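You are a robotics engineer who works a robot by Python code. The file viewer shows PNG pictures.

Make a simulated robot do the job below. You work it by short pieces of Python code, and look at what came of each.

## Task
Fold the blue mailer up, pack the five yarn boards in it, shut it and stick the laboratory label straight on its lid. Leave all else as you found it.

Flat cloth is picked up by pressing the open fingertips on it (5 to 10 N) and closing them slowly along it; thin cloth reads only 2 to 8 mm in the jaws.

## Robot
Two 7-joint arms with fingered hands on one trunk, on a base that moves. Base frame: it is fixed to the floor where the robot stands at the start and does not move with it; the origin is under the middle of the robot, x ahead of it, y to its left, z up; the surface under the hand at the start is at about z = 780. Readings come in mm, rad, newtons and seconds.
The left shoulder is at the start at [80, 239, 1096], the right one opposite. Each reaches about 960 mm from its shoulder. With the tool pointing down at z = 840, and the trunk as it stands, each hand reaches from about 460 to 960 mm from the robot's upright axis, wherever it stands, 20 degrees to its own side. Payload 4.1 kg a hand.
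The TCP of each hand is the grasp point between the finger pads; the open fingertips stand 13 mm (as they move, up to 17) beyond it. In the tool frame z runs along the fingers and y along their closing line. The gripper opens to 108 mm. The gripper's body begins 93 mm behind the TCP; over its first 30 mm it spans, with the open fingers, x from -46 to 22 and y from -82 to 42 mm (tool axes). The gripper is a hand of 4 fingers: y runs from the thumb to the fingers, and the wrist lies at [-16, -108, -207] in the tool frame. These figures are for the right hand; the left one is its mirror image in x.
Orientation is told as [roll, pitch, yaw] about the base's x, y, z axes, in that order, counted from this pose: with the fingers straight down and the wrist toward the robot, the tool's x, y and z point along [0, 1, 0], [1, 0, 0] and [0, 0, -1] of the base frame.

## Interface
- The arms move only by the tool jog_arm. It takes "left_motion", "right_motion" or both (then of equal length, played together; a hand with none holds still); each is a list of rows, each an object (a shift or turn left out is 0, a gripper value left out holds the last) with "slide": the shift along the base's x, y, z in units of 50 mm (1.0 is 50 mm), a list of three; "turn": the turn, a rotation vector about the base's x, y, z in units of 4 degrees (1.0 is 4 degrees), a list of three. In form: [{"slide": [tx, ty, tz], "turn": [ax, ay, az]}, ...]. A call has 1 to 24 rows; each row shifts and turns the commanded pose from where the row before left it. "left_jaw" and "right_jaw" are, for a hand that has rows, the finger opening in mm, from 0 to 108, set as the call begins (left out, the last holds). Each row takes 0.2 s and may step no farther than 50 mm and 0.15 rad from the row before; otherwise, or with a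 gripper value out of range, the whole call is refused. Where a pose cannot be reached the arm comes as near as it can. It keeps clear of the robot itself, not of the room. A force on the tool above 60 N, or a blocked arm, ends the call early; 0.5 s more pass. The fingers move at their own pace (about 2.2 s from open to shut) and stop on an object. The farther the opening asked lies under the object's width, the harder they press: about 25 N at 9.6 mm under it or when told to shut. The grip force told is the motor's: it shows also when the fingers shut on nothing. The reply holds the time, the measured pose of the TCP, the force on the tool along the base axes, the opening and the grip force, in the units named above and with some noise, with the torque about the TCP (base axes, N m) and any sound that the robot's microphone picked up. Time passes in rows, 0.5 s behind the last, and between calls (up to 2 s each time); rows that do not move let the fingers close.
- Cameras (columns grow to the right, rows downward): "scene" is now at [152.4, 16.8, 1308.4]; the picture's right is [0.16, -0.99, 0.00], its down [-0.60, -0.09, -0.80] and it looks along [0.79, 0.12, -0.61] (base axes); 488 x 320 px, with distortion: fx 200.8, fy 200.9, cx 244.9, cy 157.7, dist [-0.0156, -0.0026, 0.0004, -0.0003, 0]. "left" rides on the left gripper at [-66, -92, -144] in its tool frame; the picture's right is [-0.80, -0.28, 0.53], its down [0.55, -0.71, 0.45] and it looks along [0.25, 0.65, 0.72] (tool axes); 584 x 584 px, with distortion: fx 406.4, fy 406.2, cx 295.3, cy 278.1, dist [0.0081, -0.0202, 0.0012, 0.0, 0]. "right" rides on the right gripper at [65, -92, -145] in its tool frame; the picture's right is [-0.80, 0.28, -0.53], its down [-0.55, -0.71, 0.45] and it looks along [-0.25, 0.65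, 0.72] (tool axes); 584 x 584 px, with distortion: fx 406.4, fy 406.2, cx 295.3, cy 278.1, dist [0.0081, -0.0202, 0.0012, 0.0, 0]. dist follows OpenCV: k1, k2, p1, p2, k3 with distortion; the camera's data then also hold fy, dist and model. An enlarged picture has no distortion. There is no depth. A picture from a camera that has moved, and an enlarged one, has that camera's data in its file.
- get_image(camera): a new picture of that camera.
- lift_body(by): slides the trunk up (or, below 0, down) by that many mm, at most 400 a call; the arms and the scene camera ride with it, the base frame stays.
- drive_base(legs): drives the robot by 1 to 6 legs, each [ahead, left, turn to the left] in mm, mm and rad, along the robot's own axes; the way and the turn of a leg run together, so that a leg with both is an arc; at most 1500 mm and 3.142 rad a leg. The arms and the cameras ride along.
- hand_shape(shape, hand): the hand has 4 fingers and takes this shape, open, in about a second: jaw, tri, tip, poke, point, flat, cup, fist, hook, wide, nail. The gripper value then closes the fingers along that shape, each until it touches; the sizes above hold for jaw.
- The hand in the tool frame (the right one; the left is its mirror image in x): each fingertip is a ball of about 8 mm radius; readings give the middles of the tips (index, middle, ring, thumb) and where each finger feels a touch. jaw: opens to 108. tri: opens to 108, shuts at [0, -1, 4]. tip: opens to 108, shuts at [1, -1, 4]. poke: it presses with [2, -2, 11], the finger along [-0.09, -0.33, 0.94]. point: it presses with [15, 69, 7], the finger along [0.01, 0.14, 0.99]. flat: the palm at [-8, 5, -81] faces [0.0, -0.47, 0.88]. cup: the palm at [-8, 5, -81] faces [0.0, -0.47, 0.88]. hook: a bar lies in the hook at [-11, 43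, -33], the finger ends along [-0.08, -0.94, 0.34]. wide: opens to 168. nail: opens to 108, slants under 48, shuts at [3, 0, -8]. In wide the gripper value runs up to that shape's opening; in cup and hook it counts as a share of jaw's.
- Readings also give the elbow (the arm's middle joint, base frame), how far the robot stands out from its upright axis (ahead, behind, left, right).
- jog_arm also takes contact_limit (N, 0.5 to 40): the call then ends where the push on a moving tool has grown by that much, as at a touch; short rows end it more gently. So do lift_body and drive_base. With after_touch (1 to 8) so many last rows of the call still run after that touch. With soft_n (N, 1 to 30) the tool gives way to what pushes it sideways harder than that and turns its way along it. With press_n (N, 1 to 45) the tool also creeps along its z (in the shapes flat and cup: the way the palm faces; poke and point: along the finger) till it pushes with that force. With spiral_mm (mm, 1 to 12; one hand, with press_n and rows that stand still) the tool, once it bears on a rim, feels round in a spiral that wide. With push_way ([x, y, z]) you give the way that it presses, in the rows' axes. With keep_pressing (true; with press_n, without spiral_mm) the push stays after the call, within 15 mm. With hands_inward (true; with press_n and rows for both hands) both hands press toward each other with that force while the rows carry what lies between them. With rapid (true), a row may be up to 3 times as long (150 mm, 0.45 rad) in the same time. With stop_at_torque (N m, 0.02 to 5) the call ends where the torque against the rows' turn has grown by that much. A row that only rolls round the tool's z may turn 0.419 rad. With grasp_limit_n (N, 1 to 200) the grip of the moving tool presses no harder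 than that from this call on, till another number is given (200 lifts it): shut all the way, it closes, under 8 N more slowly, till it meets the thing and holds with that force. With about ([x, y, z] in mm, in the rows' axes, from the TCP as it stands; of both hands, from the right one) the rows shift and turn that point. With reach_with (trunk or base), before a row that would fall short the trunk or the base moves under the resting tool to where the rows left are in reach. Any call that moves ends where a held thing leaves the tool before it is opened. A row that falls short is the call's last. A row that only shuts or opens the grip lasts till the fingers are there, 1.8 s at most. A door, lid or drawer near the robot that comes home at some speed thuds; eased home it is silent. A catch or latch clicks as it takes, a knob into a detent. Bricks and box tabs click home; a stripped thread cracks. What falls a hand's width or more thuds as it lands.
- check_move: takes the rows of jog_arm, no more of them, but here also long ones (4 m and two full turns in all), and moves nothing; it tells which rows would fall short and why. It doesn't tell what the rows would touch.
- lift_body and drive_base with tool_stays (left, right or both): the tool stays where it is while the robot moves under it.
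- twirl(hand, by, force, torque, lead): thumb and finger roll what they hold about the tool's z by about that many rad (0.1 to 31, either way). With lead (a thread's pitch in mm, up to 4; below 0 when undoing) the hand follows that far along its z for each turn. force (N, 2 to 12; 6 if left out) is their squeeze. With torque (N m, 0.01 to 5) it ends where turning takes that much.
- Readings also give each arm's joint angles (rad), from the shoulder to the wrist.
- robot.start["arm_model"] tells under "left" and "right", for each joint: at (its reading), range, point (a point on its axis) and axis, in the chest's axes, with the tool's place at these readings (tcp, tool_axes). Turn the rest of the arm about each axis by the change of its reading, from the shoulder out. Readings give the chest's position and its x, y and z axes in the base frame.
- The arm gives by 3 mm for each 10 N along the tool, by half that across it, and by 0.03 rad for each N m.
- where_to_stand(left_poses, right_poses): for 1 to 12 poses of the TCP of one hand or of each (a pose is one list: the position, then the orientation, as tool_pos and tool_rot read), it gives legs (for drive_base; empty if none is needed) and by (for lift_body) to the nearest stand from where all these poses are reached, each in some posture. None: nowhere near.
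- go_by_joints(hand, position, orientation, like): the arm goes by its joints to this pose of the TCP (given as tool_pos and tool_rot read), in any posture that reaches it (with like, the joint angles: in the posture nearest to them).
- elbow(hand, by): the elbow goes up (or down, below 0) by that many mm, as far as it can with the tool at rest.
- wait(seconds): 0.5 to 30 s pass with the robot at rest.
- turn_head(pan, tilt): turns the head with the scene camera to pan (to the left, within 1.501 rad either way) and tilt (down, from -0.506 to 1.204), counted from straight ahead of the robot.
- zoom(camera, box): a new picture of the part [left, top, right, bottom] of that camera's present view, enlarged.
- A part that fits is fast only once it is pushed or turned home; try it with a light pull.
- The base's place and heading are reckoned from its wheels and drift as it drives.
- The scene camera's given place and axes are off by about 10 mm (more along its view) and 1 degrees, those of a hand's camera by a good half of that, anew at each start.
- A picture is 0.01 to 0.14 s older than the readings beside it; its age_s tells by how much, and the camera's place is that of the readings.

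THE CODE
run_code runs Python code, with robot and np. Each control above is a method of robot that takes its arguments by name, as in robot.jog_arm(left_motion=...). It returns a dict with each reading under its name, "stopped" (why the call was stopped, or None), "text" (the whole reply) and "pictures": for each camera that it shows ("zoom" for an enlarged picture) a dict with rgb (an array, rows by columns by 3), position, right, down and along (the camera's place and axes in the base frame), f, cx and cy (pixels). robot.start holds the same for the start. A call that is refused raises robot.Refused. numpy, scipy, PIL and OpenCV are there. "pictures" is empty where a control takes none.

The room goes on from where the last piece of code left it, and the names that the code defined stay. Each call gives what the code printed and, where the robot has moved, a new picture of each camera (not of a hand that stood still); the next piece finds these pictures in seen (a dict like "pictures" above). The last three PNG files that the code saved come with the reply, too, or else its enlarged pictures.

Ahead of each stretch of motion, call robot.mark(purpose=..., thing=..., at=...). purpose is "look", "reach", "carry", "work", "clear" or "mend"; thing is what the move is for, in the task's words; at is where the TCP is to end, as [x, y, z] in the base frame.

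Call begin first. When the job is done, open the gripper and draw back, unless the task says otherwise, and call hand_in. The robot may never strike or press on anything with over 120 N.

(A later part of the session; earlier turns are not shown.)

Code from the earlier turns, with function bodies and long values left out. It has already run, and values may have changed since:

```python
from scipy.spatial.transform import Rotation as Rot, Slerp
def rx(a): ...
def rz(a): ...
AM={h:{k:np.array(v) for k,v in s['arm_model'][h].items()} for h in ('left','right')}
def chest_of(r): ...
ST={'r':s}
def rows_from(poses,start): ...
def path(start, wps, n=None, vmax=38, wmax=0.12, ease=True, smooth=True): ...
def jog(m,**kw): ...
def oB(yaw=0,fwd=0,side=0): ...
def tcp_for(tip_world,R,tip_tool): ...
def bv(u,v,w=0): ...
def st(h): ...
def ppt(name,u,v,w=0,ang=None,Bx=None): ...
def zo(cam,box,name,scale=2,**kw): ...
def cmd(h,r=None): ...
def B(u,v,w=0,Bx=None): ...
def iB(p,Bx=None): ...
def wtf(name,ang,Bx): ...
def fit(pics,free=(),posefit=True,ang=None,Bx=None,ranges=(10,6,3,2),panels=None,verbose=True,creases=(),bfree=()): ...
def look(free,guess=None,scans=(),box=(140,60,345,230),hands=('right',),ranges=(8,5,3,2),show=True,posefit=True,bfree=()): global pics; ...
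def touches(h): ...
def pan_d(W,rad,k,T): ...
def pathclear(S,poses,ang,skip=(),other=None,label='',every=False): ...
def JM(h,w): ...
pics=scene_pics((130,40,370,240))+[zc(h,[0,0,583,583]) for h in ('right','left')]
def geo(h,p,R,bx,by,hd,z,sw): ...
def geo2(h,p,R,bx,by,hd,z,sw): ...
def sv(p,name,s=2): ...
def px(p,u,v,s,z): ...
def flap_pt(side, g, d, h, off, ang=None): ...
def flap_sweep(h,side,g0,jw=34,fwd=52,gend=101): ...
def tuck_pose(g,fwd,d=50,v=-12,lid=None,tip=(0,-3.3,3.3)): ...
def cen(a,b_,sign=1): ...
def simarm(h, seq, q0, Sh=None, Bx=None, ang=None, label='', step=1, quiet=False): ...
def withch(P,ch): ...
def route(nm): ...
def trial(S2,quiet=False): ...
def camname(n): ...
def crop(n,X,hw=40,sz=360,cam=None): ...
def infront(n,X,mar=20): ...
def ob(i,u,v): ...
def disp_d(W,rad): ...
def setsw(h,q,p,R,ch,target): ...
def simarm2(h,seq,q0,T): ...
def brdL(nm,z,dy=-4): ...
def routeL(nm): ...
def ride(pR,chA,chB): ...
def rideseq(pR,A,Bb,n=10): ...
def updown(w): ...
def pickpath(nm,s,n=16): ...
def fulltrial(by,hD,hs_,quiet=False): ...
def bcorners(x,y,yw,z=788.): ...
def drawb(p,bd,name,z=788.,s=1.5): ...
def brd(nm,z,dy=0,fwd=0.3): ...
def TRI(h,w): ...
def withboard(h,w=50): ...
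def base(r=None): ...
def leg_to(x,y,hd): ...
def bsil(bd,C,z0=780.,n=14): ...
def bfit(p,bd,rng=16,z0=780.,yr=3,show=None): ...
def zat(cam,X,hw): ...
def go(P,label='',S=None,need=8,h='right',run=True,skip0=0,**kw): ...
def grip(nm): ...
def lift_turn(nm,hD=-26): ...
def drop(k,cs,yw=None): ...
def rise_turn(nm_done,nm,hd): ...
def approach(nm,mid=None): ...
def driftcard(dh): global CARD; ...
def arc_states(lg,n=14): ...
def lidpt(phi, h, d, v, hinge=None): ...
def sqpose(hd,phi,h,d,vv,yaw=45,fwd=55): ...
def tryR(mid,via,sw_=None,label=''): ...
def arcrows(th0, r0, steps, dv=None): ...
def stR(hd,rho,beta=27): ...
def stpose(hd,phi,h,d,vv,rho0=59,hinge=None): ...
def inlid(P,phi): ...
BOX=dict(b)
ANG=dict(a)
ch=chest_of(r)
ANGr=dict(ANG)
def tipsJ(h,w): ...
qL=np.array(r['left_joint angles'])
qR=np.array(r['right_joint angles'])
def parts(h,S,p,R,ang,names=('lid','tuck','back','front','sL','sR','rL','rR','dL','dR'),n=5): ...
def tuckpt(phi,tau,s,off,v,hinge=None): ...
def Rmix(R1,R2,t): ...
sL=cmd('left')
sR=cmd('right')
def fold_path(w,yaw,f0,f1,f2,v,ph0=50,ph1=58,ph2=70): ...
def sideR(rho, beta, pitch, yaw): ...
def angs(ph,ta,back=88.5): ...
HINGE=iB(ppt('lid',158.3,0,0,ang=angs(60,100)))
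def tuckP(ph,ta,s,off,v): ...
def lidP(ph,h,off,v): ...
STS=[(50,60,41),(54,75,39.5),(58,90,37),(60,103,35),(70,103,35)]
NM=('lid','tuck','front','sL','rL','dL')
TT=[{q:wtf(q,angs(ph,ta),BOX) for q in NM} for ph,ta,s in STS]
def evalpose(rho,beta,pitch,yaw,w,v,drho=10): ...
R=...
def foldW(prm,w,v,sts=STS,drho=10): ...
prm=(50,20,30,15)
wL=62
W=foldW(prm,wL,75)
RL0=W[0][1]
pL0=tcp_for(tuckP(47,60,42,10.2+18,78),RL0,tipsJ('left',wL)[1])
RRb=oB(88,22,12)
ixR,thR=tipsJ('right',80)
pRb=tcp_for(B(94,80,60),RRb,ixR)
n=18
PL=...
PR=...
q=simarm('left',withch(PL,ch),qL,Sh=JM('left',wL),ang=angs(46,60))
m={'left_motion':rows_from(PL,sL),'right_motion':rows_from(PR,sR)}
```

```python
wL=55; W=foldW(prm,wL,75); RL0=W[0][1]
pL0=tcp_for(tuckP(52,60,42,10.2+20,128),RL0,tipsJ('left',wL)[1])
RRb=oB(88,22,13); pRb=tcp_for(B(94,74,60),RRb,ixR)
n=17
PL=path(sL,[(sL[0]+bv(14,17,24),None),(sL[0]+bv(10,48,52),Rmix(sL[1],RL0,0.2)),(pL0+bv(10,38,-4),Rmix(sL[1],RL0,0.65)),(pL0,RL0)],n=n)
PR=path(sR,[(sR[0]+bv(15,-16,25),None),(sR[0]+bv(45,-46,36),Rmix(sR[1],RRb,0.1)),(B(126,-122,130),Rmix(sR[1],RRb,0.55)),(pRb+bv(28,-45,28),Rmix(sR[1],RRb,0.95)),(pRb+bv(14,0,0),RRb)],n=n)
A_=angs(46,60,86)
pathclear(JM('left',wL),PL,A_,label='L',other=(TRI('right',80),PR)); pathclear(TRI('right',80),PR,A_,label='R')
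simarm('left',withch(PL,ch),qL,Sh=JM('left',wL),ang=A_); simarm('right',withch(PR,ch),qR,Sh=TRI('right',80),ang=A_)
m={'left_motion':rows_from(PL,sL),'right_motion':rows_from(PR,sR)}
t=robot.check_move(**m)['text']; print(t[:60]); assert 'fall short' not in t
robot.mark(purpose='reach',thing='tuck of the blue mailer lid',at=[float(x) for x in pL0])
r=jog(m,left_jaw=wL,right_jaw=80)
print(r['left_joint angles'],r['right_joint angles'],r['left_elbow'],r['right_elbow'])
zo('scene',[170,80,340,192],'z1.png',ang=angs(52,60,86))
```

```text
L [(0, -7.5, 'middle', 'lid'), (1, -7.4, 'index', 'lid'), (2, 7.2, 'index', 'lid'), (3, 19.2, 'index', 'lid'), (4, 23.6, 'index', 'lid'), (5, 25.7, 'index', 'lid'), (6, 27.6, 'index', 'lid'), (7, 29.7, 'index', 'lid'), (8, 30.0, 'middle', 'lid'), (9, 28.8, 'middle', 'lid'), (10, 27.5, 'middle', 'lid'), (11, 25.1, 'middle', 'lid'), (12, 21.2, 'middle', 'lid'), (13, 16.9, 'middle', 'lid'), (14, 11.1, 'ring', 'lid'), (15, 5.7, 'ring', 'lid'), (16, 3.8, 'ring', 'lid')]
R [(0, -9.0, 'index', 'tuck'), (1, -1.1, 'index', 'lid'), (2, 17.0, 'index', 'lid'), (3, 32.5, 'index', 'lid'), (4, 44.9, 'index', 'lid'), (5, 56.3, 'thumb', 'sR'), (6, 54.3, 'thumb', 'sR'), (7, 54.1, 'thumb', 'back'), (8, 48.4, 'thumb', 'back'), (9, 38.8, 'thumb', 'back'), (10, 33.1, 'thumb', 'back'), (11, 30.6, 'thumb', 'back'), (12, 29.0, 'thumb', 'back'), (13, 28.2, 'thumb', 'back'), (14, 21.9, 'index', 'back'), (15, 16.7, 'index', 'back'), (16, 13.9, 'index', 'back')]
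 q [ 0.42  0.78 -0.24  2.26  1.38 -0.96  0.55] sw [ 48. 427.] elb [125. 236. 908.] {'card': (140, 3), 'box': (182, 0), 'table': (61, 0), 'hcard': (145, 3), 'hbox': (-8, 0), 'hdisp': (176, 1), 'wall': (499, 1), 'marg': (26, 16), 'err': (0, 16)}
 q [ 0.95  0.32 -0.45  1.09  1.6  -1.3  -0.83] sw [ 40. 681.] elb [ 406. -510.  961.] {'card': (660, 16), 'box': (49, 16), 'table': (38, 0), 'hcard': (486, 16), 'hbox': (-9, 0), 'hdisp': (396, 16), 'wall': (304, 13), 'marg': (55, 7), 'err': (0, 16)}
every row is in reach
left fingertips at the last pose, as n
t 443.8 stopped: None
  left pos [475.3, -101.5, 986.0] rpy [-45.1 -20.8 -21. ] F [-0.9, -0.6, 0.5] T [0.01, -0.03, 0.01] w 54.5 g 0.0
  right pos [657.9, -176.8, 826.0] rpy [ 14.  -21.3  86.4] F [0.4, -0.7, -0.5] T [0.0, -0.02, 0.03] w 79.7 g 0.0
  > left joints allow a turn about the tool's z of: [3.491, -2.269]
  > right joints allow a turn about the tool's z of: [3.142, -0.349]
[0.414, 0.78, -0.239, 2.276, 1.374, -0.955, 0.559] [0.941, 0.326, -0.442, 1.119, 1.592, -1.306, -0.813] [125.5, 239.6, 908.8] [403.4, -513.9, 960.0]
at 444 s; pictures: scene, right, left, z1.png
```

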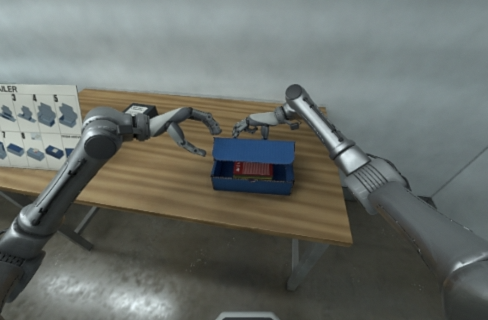

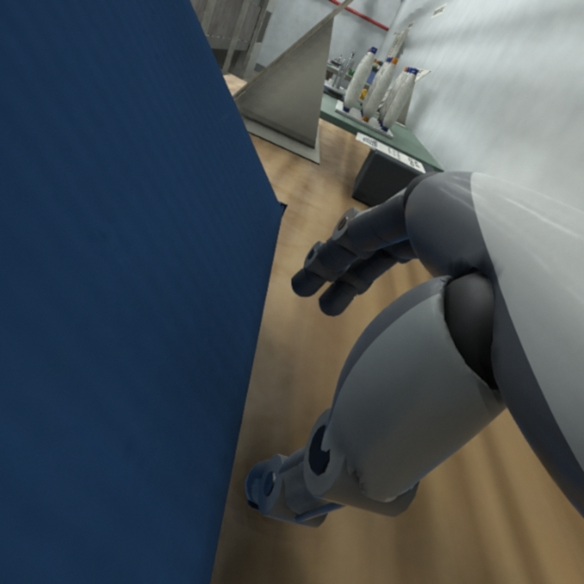

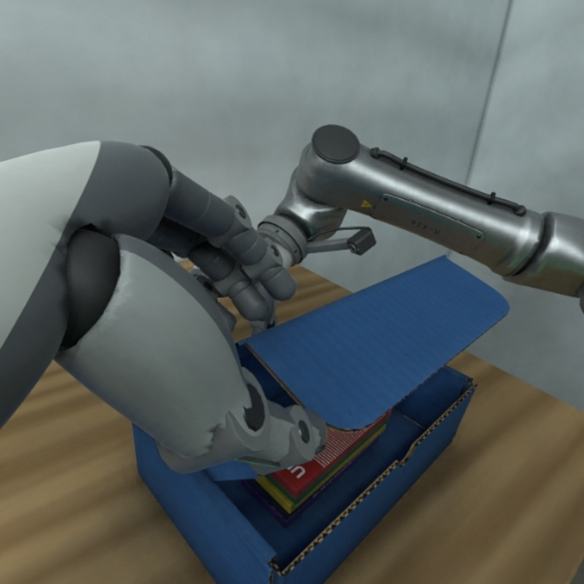

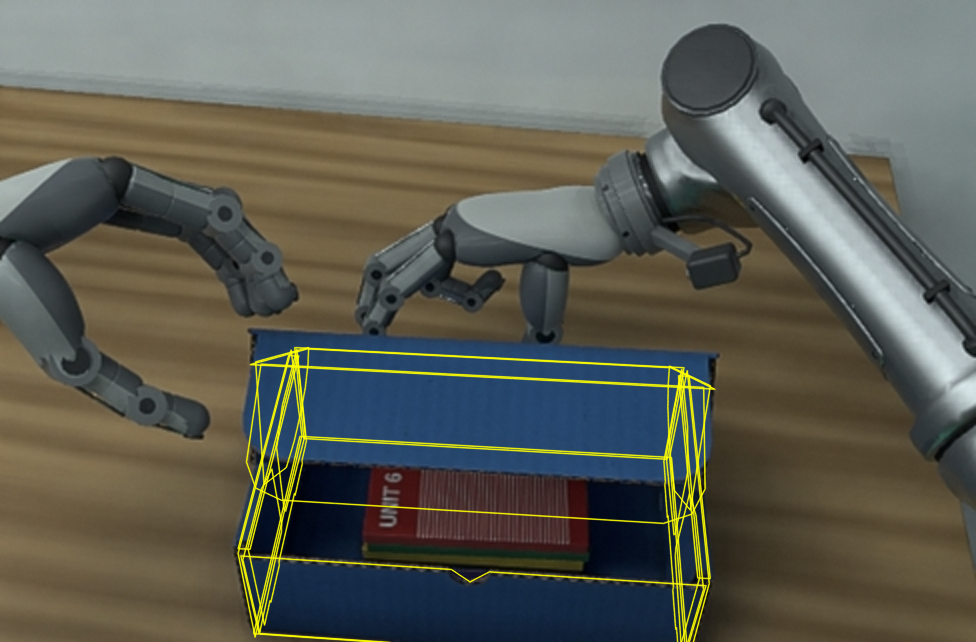

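```python
g=angs(46,60,86)
a,b=look(['lid','tuck','back','front','dL','dR'],guess=g,box=(170,80,340,192),hands=('left','right'))
print({k:round(float(a[k]),1) for k in ('lid','tuck','back','front','dL','dR')},b)
st('left'); st('right'); touches('left'); touches('right')
```

```text
fit c [ 548.8 -212.9] yaw 3.24 {} {'lid': 41.1, 'tuck': 62.4, 'back': 93.1, 'front': 85.8, 'dL': 90.0, 'dR': 89.2} inl lid:5/5 tuck:157/167 dL:24/35 dR:15/21 floor:4/18 front:102/106 feL:1/10 sL:21/31 iL:11/16 feR:1/12 sR:14/19 iR:12/22
{'lid': 41.1, 'tuck': 62.4, 'back': 93.1, 'front': 85.8, 'dL': 90.0, 'dR': 89.2} {'c': array([ 548.76, -212.86]), 'yaw': np.float64(3.236572252594097), 'z': 782.3, 'roll': 0, 'pitch': 0}
   left tips(box) [[-39.6, 93.9, 219.5], [-93.1, 128.7, 187.4]] tool [[-9.1, 35.2, 4.1], [2.8, -35.3, 2.9]]
   right tips(box) [[108.7, 74.5, 59.3], [111.8, -14.6, 22.3]] tool [[9.3, 47.4, 4.1], [-5.1, -48.1, 3.1]]
  touches(box) left []
  touches(box) right []
at 444 s; pictures: z2.png, z3.png, z4.png
```

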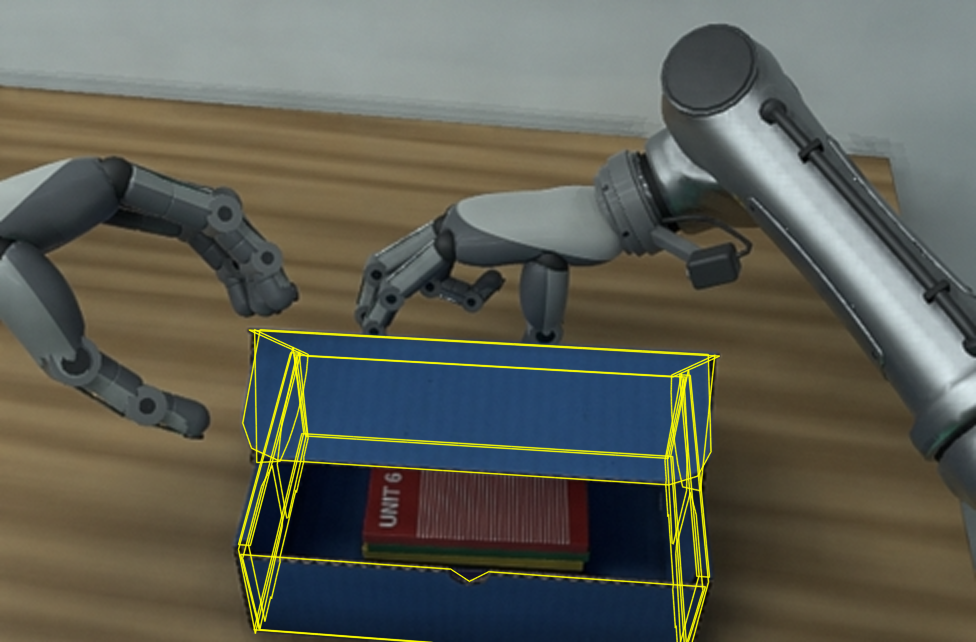

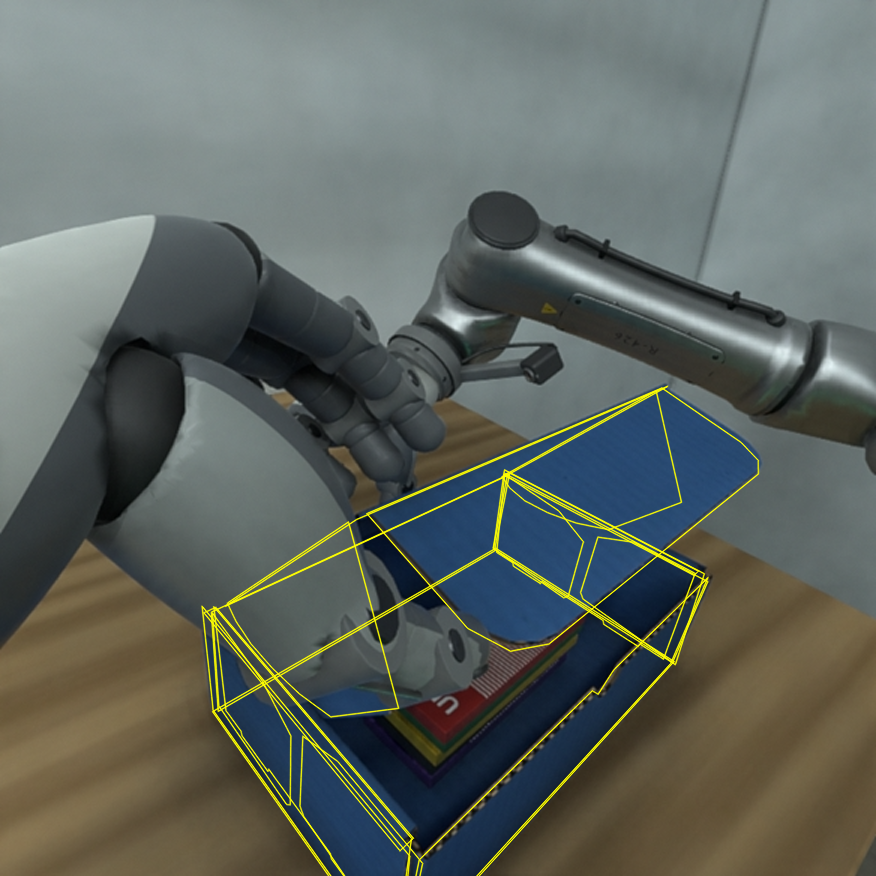

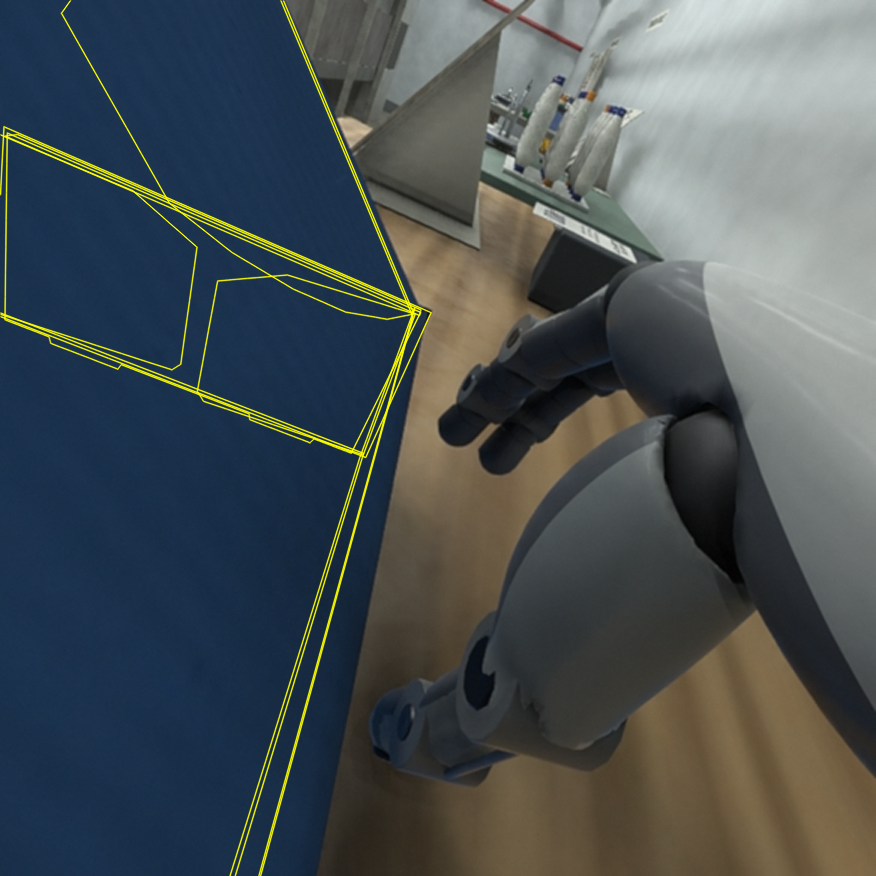

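```python
for bk in (84,86,88):
    g=angs(46,61,bk); g['front']=86
    a,b=fit(pics,free=['lid','tuck','dL','dR'],ang=g,ranges=(8,5,3,2),posefit=True,bfree=())
    print(bk,'phi',round(a['lid']+bk-90,1),'crease',ppt('tuck',317.3,75,0,ang=a,Bx=b).round(1),'tip',ppt('tuck',388.3,75,0,ang=a,Bx=b).round(1),'hinge',ppt('lid',158.3,75,0,ang=a,Bx=b).round(1))
    if bk==86: a86,b86=a,b
zo('scene',[170,80,340,192],'z2.png',ang=a86,Bx=b86); zo('left',[100,200,583,583],'z3.png',scale=1.5,ang=a86,Bx=b86); zo('right',[0,0,583,583],'z4.png',scale=1.5,ang=a86,Bx=b86)
```

```text
fit c [ 548.5 -213.9] yaw 3.31 {} {'lid': 54.6, 'tuck': 52.4, 'dL': 88.0, 'dR': 88.3} inl tuck:119/135 dL:14/25 dR:11/18 floor:10/18 front:104/106 feL:8/11 sL:20/28 iL:5/12 feR:0/10 sR:7/19 iR:12/23
84 phi 48.6 crease [ 514.4 -140.7  962.1] tip [ 444.8 -144.7  948.5] hinge [ 632.6 -133.9  857.2]
fit c [ 548.4 -212.8] yaw 3.25 {} {'lid': 51.7, 'tuck': 54.4, 'dL': 90.0, 'dR': 87.9} inl tuck:120/147 dL:19/27 dR:13/20 floor:5/19 front:103/106 feL:1/9 sL:15/27 iL:11/13 feR:2/10 sR:15/19 iR:8/20 beL:0/1
86 phi 47.7 crease [ 513.4 -139.6  964.3] tip [ 444.1 -143.6  949.5] hinge [ 629.9 -133.   857.5]
fit c [ 548.4 -213. ] yaw 3.26 {} {'lid': 48.5, 'tuck': 57.7, 'dL': 88.8, 'dR': 90.8} inl tuck:134/162 dL:23/33 dR:8/14 floor:5/19 front:103/106 feL:5/10 sL:17/27 iL:11/13 feR:2/10 sR:14/19 iR:10/23 back:2/2
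88 phi 46.5 crease [ 513.  -139.9  966.8] tip [ 444.3 -143.8  949.4] hinge [ 627.2 -133.4  857.6]
at 444 s; pictures: z2.png, z3.png, z4.png
```

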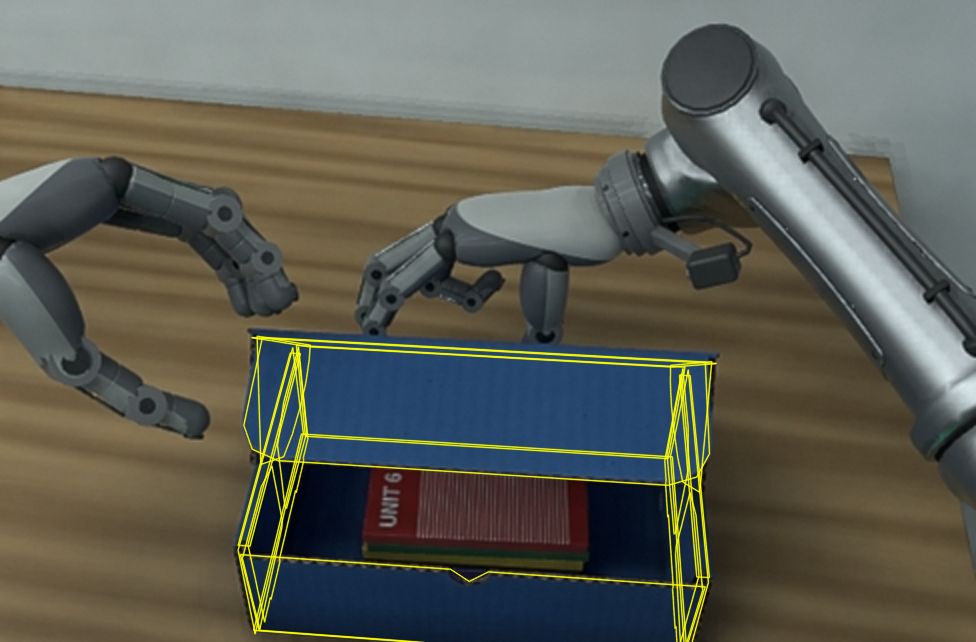

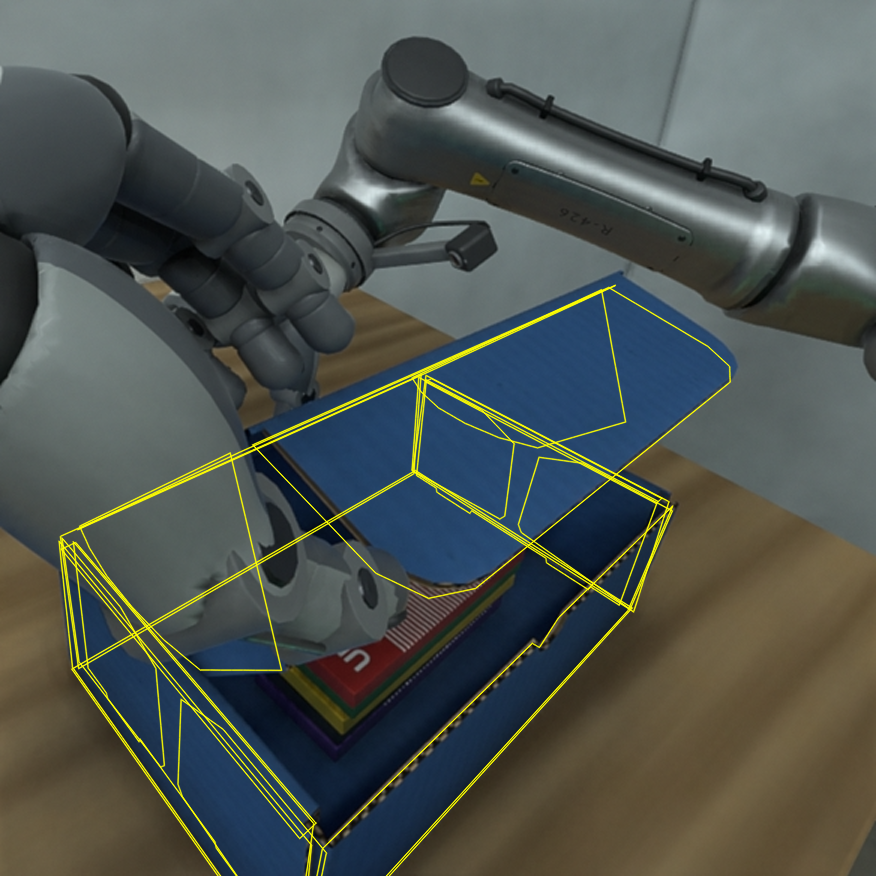

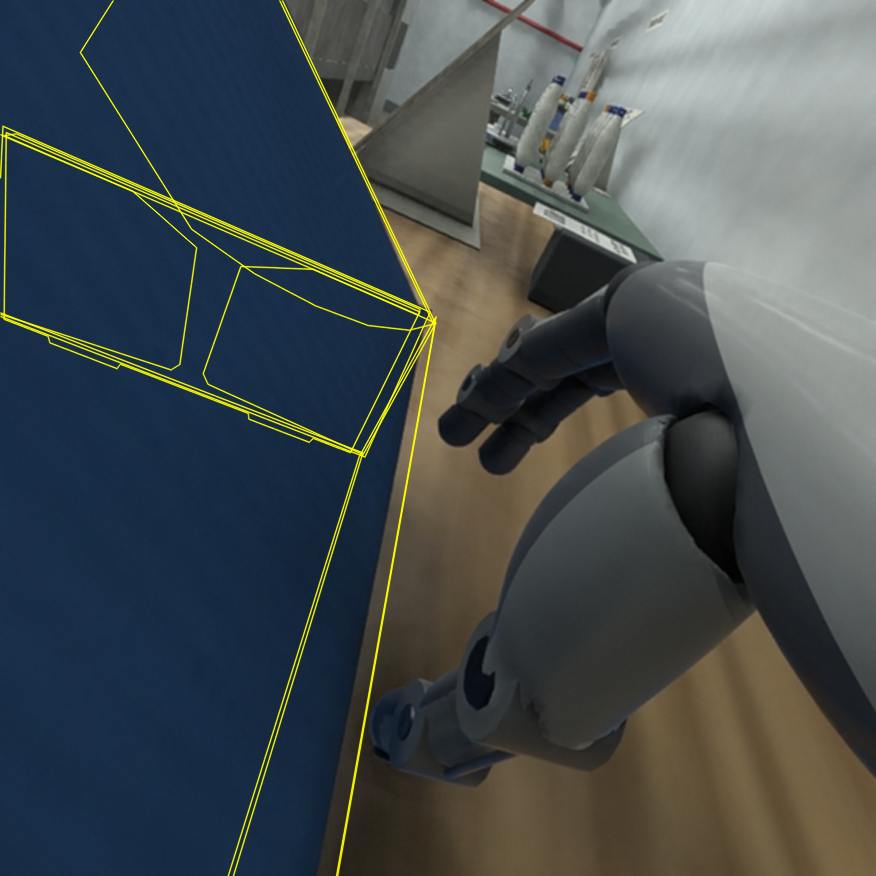

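```python
BOX=dict(b86); BOX['c']=np.array([548.2,-212.9]); BOX['yaw']=3.3
ANG.update(back=90,lid=45,tuck=60,front=86,dL=89,dR=89)
def angs(ph,ta,back=89): 
    A_=dict(ANG); A_.update(lid=ph+90-back,tuck=ta,back=back,front=87); return A_
sL=cmd('left'); sR=cmd('right'); r=ST['r']; ch=chest_of(r); qL=np.array(r['left_joint angles']); qR=np.array(r['right_joint angles'])
thL=np.array(r['left_fingertips'][3]); ixR=np.array(r['right_fingertips'][0])
RL0=sideR(*prm)
def thp(ph,ta,s,off=10.2,v=75,R=None):
    R=RL0 if R is None else R; return (tcp_for(tuckP(ph,ta,s,off,v),R,thL),R)
Pa=path(sL,[thp(45,60,52,23,105),thp(45,60,43,17,79),thp(45,60,42,10.2,75)],n=6,ease=False)
Pb=path(Pa[-1],[thp(52,73,40),thp(56,88,37.5),thp(58,105,35)],n=12,ease=False)
PL=Pa+Pb+[Pb[-1]]*2
RRb=oB(87,22,13); pRb=tcp_for(B(91.8,74,60),RRb,ixR)
PR=path(sR,[(pRb,RRb)],n=5); PR=PR+[PR[-1]]*(len(PL)-5)
print(parts('right',TRI('right',80),pRb,RRb,angs(45,60,90)))
pathclear(JM('left',wL),Pa,angs(45,60,90),label='La',other=(TRI('right',80),PR))
for ph,ta,s in [(52,73,40),(56,88,37.5),(58,105,35)]: print(parts('left',JM('left',wL),*thp(ph,ta,s),angs(ph,ta)))
simarm('left',withch(PL,ch),qL,Sh=JM('left',wL),ang=angs(58,100))
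m={'left_motion':rows_from(PL,sL),'right_motion':rows_from(PR,sR)}
print([round(np.linalg.norm(x['slide'])*50) for x in m['left_motion']])
t=robot.check_move(**m)['text']; print(t[:22]); assert 'fall short' not in t
robot.mark(purpose='work',thing='tuck of the blue mailer lid',at=[float(x) for x in PL[-1][0]])
r=jog(m)
st('left'); touches('left'); st('right'); touches('right')
a,b=look(['lid','tuck'],guess=angs(58,100,88),box=(170,80,340,192),hands=('left','right'))
print('phi',a['lid']+a['back']-90,'tip',iB(ppt('tuck',388.3,75,0,ang=a,Bx=b),b))
```

```text
[(1.2, 'thumb', 'back', '14/19'), (2.3, 'index', 'back', '15/16'), (17.2, 'cam', 'lid', '0/10'), (20.8, 'middle', 'back', '17/18'), (39.7, 'ring', 'back', '12/18')]
La [(0, 10.1, 'ring', 'lid'), (1, 12.1, 'thumb', 'tuck'), (2, 11.6, 'thumb', 'tuck'), (3, 9.7, 'thumb', 'tuck'), (4, 6.9, 'thumb', 'tuck'), (5, -0.7, 'thumb', 'tuck')]
[(-0.4, 'thumb', 'tuck', '18/19'), (8.3, 'ring', 'lid', '15/16'), (10.2, 'middle', 'lid', '17/18'), (14.0, 'index', 'lid', '15/16'), (47.3, 'palm', 'lid', '41/42')]
[(-0.5, 'thumb', 'tuck', '18/19'), (2.9, 'ring', 'lid', '15/16'), (5.8, 'middle', 'lid', '17/18'), (10.7, 'index', 'lid', '15/16'), (43.6, 'palm', 'lid', '40/42')]
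[(-0.5, 'thumb', 'tuck', '18/19'), (1.9, 'ring', 'lid', '15/16'), (5.3, 'middle', 'lid', '17/18'), (10.7, 'index', 'lid', '15/16'), (44.1, 'palm', 'lid', '40/42')]
 q [ 0.43  0.64 -0.4   2.16  1.22 -0.9   0.51] sw [ 44. 453.] elb [143. 195. 877.] {'card': (295, 0), 'box': (132, 19), 'table': (143, 19), 'hcard': (299, 0), 'hbox': (-4, 17), 'hdisp': (345, 17), 'wall': (510, 19), 'marg': (26, 0), 'err': (0, 19)}
[11, 10, 10, 11, 10, 10, 5, 5, 5, 5, 5, 5, 5, 5, 5, 5, 5, 5, 0, 0]
every row is in reach

t 448.3 stopped: None
  left pos [501.0, -153.5, 927.4] rpy [-45.4 -20.5 -21.5] F [-3.1, -0.3, 3.4] T [0.04, 0.16, 0.05] w 55.6 g 0.1
  right pos [640.4, -179.0, 827.9] rpy [ 13.9 -21.1  85.1] F [2.9, -0.4, 0.3] T [0.05, 0.02, 0.0] w 78.7 g 0.4
  > left_mean force: [-3.63, -0.77, 2.86]
  > left_touch: [-, -, -, [8.0, -32.5, 4.1]]
  > right_mean force: [2.04, 0.42, 0.46]
  > right_touch: [[14.4, 44.8, 6.3], -, -, [2.0, -45.1, 5.1]]
  > left joints allow a turn about the tool's z of: [3.491, -2.269]
  > right joints allow a turn about the tool's z of: [3.316, -0.698]
   left tips(box) [[-18.8, 40.2, 160.8], [-72.1, 76.7, 128.5]] tool [[-9.1, 35.2, 4.1], [4.1, -35.7, 2.1]]
  touches(box) left [None, None, None, [-67.5, 76.0, 125.7]]
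   right tips(box) [[89.9, 73.1, 59.5], [92.7, -11.4, 25.7]] tool [[9.5, 45.6, 5.1], [-5.3, -44.2, 3.1]]
  touches(box) right [[84.8, 73.1, 59.2], None, None, [85.1, -11.1, 25.2]]
fit c [ 546.8 -213.8] yaw 3.24 {} {'lid': 59.1, 'tuck': 102.6} inl back:12/12 lid:4/6 tuck:122/145 beL:3/3 sL:9/31 dL:12/21 beR:0/2 sR:4/19 floor:4/11 front:92/99 feL:5/7 iL:1/3 feR:2/7 iR:3/11 dR:2/11
phi 57.11344972161376 tip [-73.34  75.    95.45]
at 448 s; pictures: scene, right, left, z2.png, z3.png, z4.png
```

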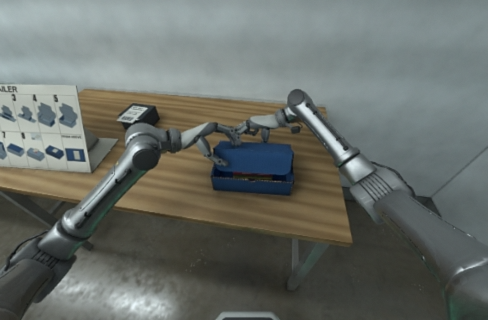

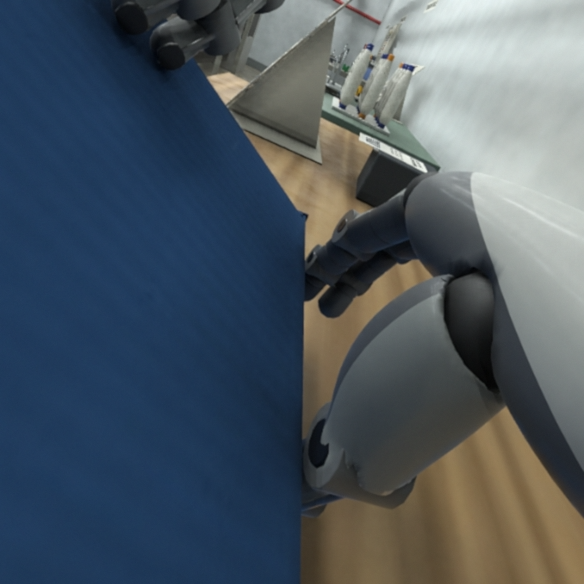

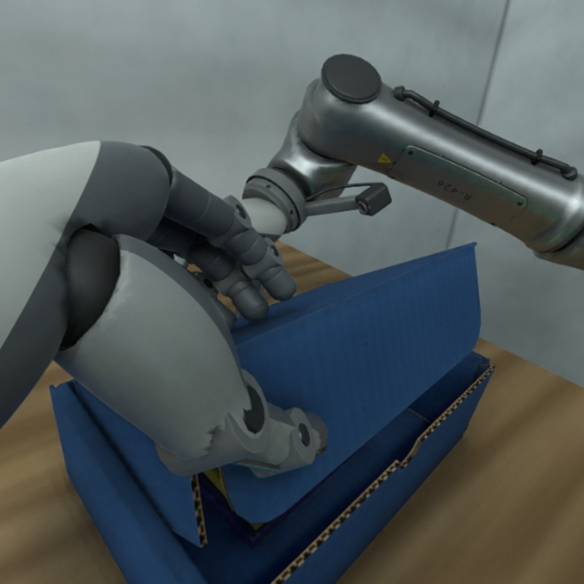

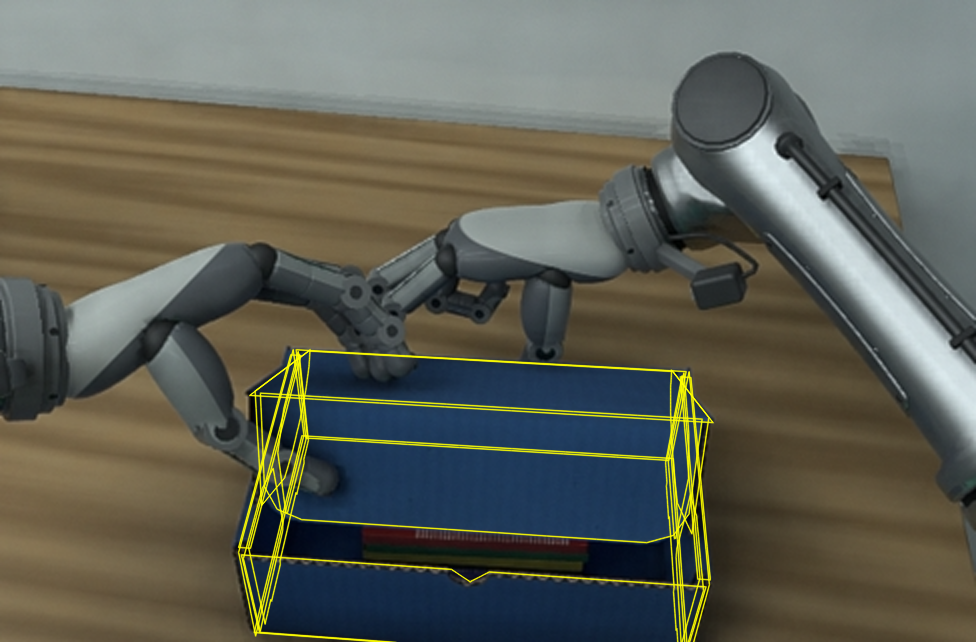

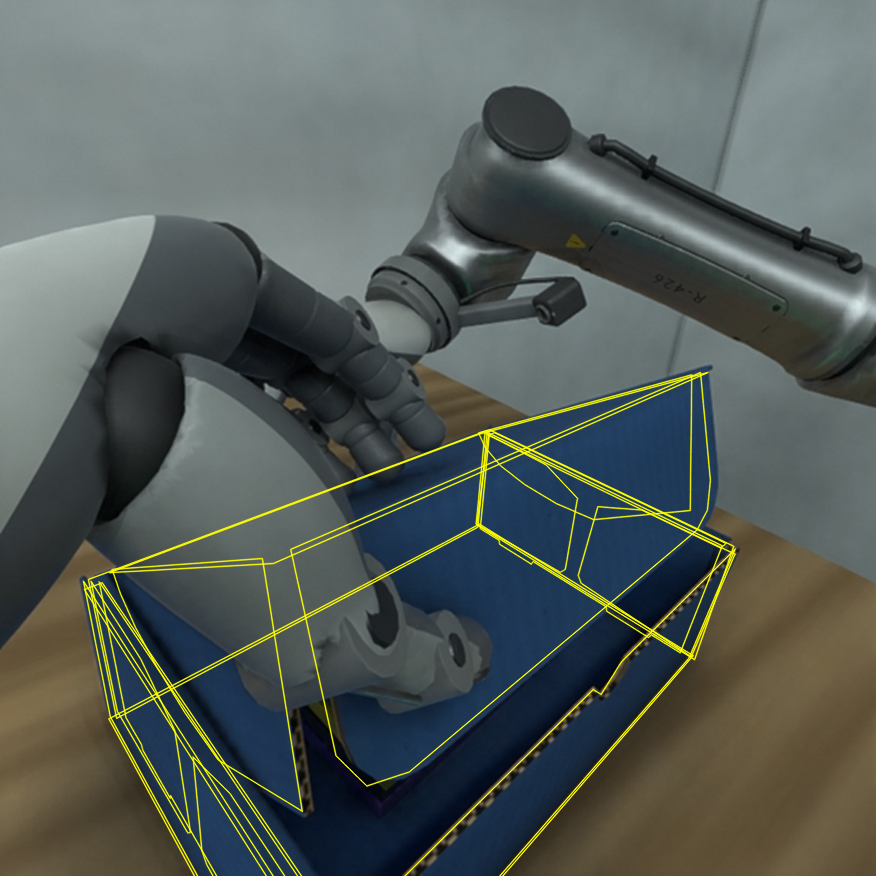

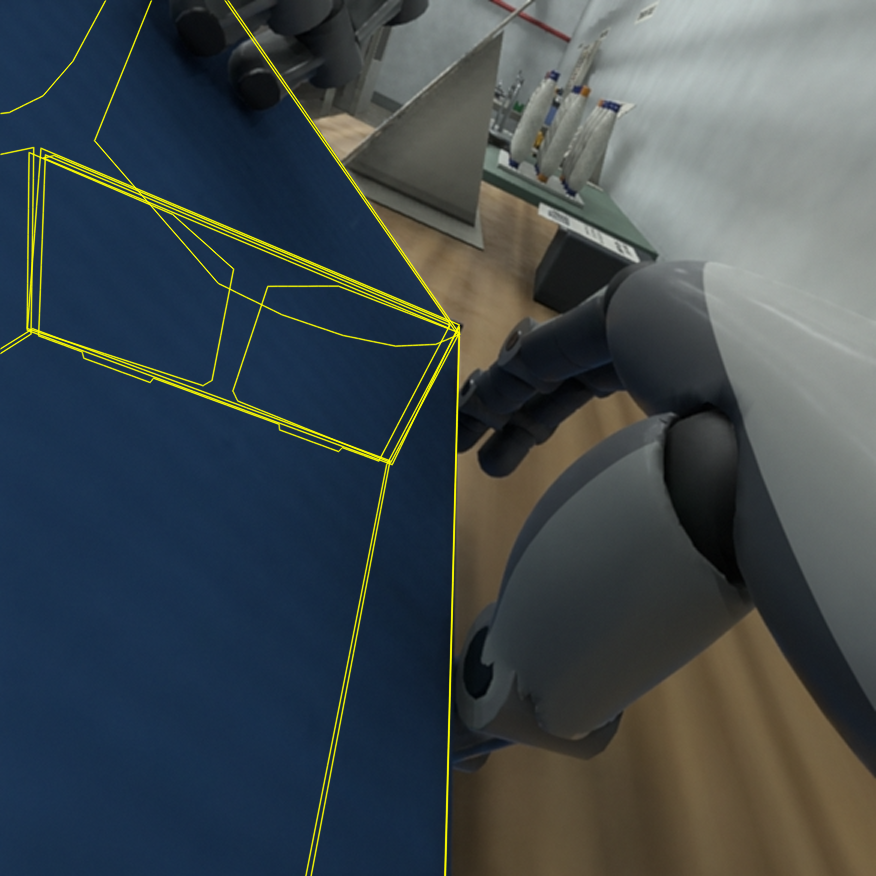

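```python
ANG.update(a); 
H_=ppt('lid',158.3,0,0,ang=angs(57,102,88.5)); print(iB(H_))
def swing(P,deg,H=None):
    H=H_ if H is None else H; Rr_=Rot.from_rotvec(bv(0,-1,0)*np.radians(deg)).as_matrix(); return (H+Rr_@(P[0]-H),Rr_@P[1])
sL=cmd('left')
ds=np.array([0.8,2.4,4.2,6,7.8,9.6,11.3,12.8,13.8,13.8,13.8])
PL=[swing(sL,d) for d in ds]
print(parts('left',JM('left',wL),*PL[-1],angs(70.5,102)))
m={'left_motion':rows_from(PL,sL)}
t=robot.check_move(**m)['text']; print(t[:22]); assert 'fall short' not in t
robot.mark(purpose='work',thing='lid of the blue mailer',at=[float(x) for x in PL[-1][0]])
r=jog(m)
st('left'); touches('left'); st('right'); touches('right')
a,b=look(['lid','tuck','front'],guess=angs(70,102,88),box=(170,80,340,192),hands=('left','right'))
print('phi',a['lid']+a['back']-90,'tip',iB(ppt('tuck',388.3,75,0,ang=a,Bx=b),b))
```

```text
[82.67  0.   75.23]
[(-2.2, 'thumb', 'tuck', '18/19'), (-1.8, 'ring', 'lid', '15/16'), (1.2, 'middle', 'lid', '17/18'), (6.3, 'index', 'lid', '15/16'), (40.1, 'palm', 'lid', '40/42')]
every row is in reach

t 450.6 stopped: None
  left pos [489.1, -153.7, 897.2] rpy [-38.4 -33.1 -24.6] F [-3.0, 0.9, 3.0] T [0.04, 0.08, 0.02] w 54.8 g 0.1
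  right pos [640.4, -178.7, 827.8] rpy [ 13.9 -21.1  85.1] F [1.8, 0.8, -1.2] T [0.01, -0.02, 0.02] w 77.6 g 0.2
  > left_mean force: [-3.23, 0.3, 3.39]
  > left_touch: [-, -, [30.2, 30.8, 4.3], [7.6, -30.7, 4.4]]
  > right_mean force: [2.51, 0.18, 0.08]
  > right_touch: [[15.2, 45.7, 6.6], -, -, [2.8, -48.0, 3.3]]
  > left joints allow a turn about the tool's z of: [3.491, -2.443]
   left tips(box) [[-35.2, 40.8, 136.2], [-78.5, 75.3, 92.9]] tool [[-9.1, 35.2, 4.1], [3.0, -34.0, 2.9]]
  touches(box) left [None, None, [-12.3, 63.3, 113.1], [-72.9, 75.3, 91.3]]
   right tips(box) [[90.4, 73.7, 59.6], [92.1, -13.2, 25.6]] tool [[9.0, 46.0, 4.9], [-4.8, -46.2, 2.4]]
  touches(box) right [[84.0, 74.3, 59.4], None, None, [84.3, -14.1, 25.9]]
fit c [ 547.2 -213.5] yaw 2.91 {} {'lid': 72.8, 'tuck': 101.5, 'front': 86.9} inl back:7/9 beR:1/3 sR:8/20 iR:4/4 floor:1/3 front:94/106 lid:3/4 tuck:25/31 feL:3/6 sL:28/35 iL:2/2 dL:7/9 feR:5/10 dR:2/15
phi 70.76955356770185 tip [-74.86  75.    57.94]
at 451 s; pictures: scene, left, z2.png, z3.png, z4.png
```

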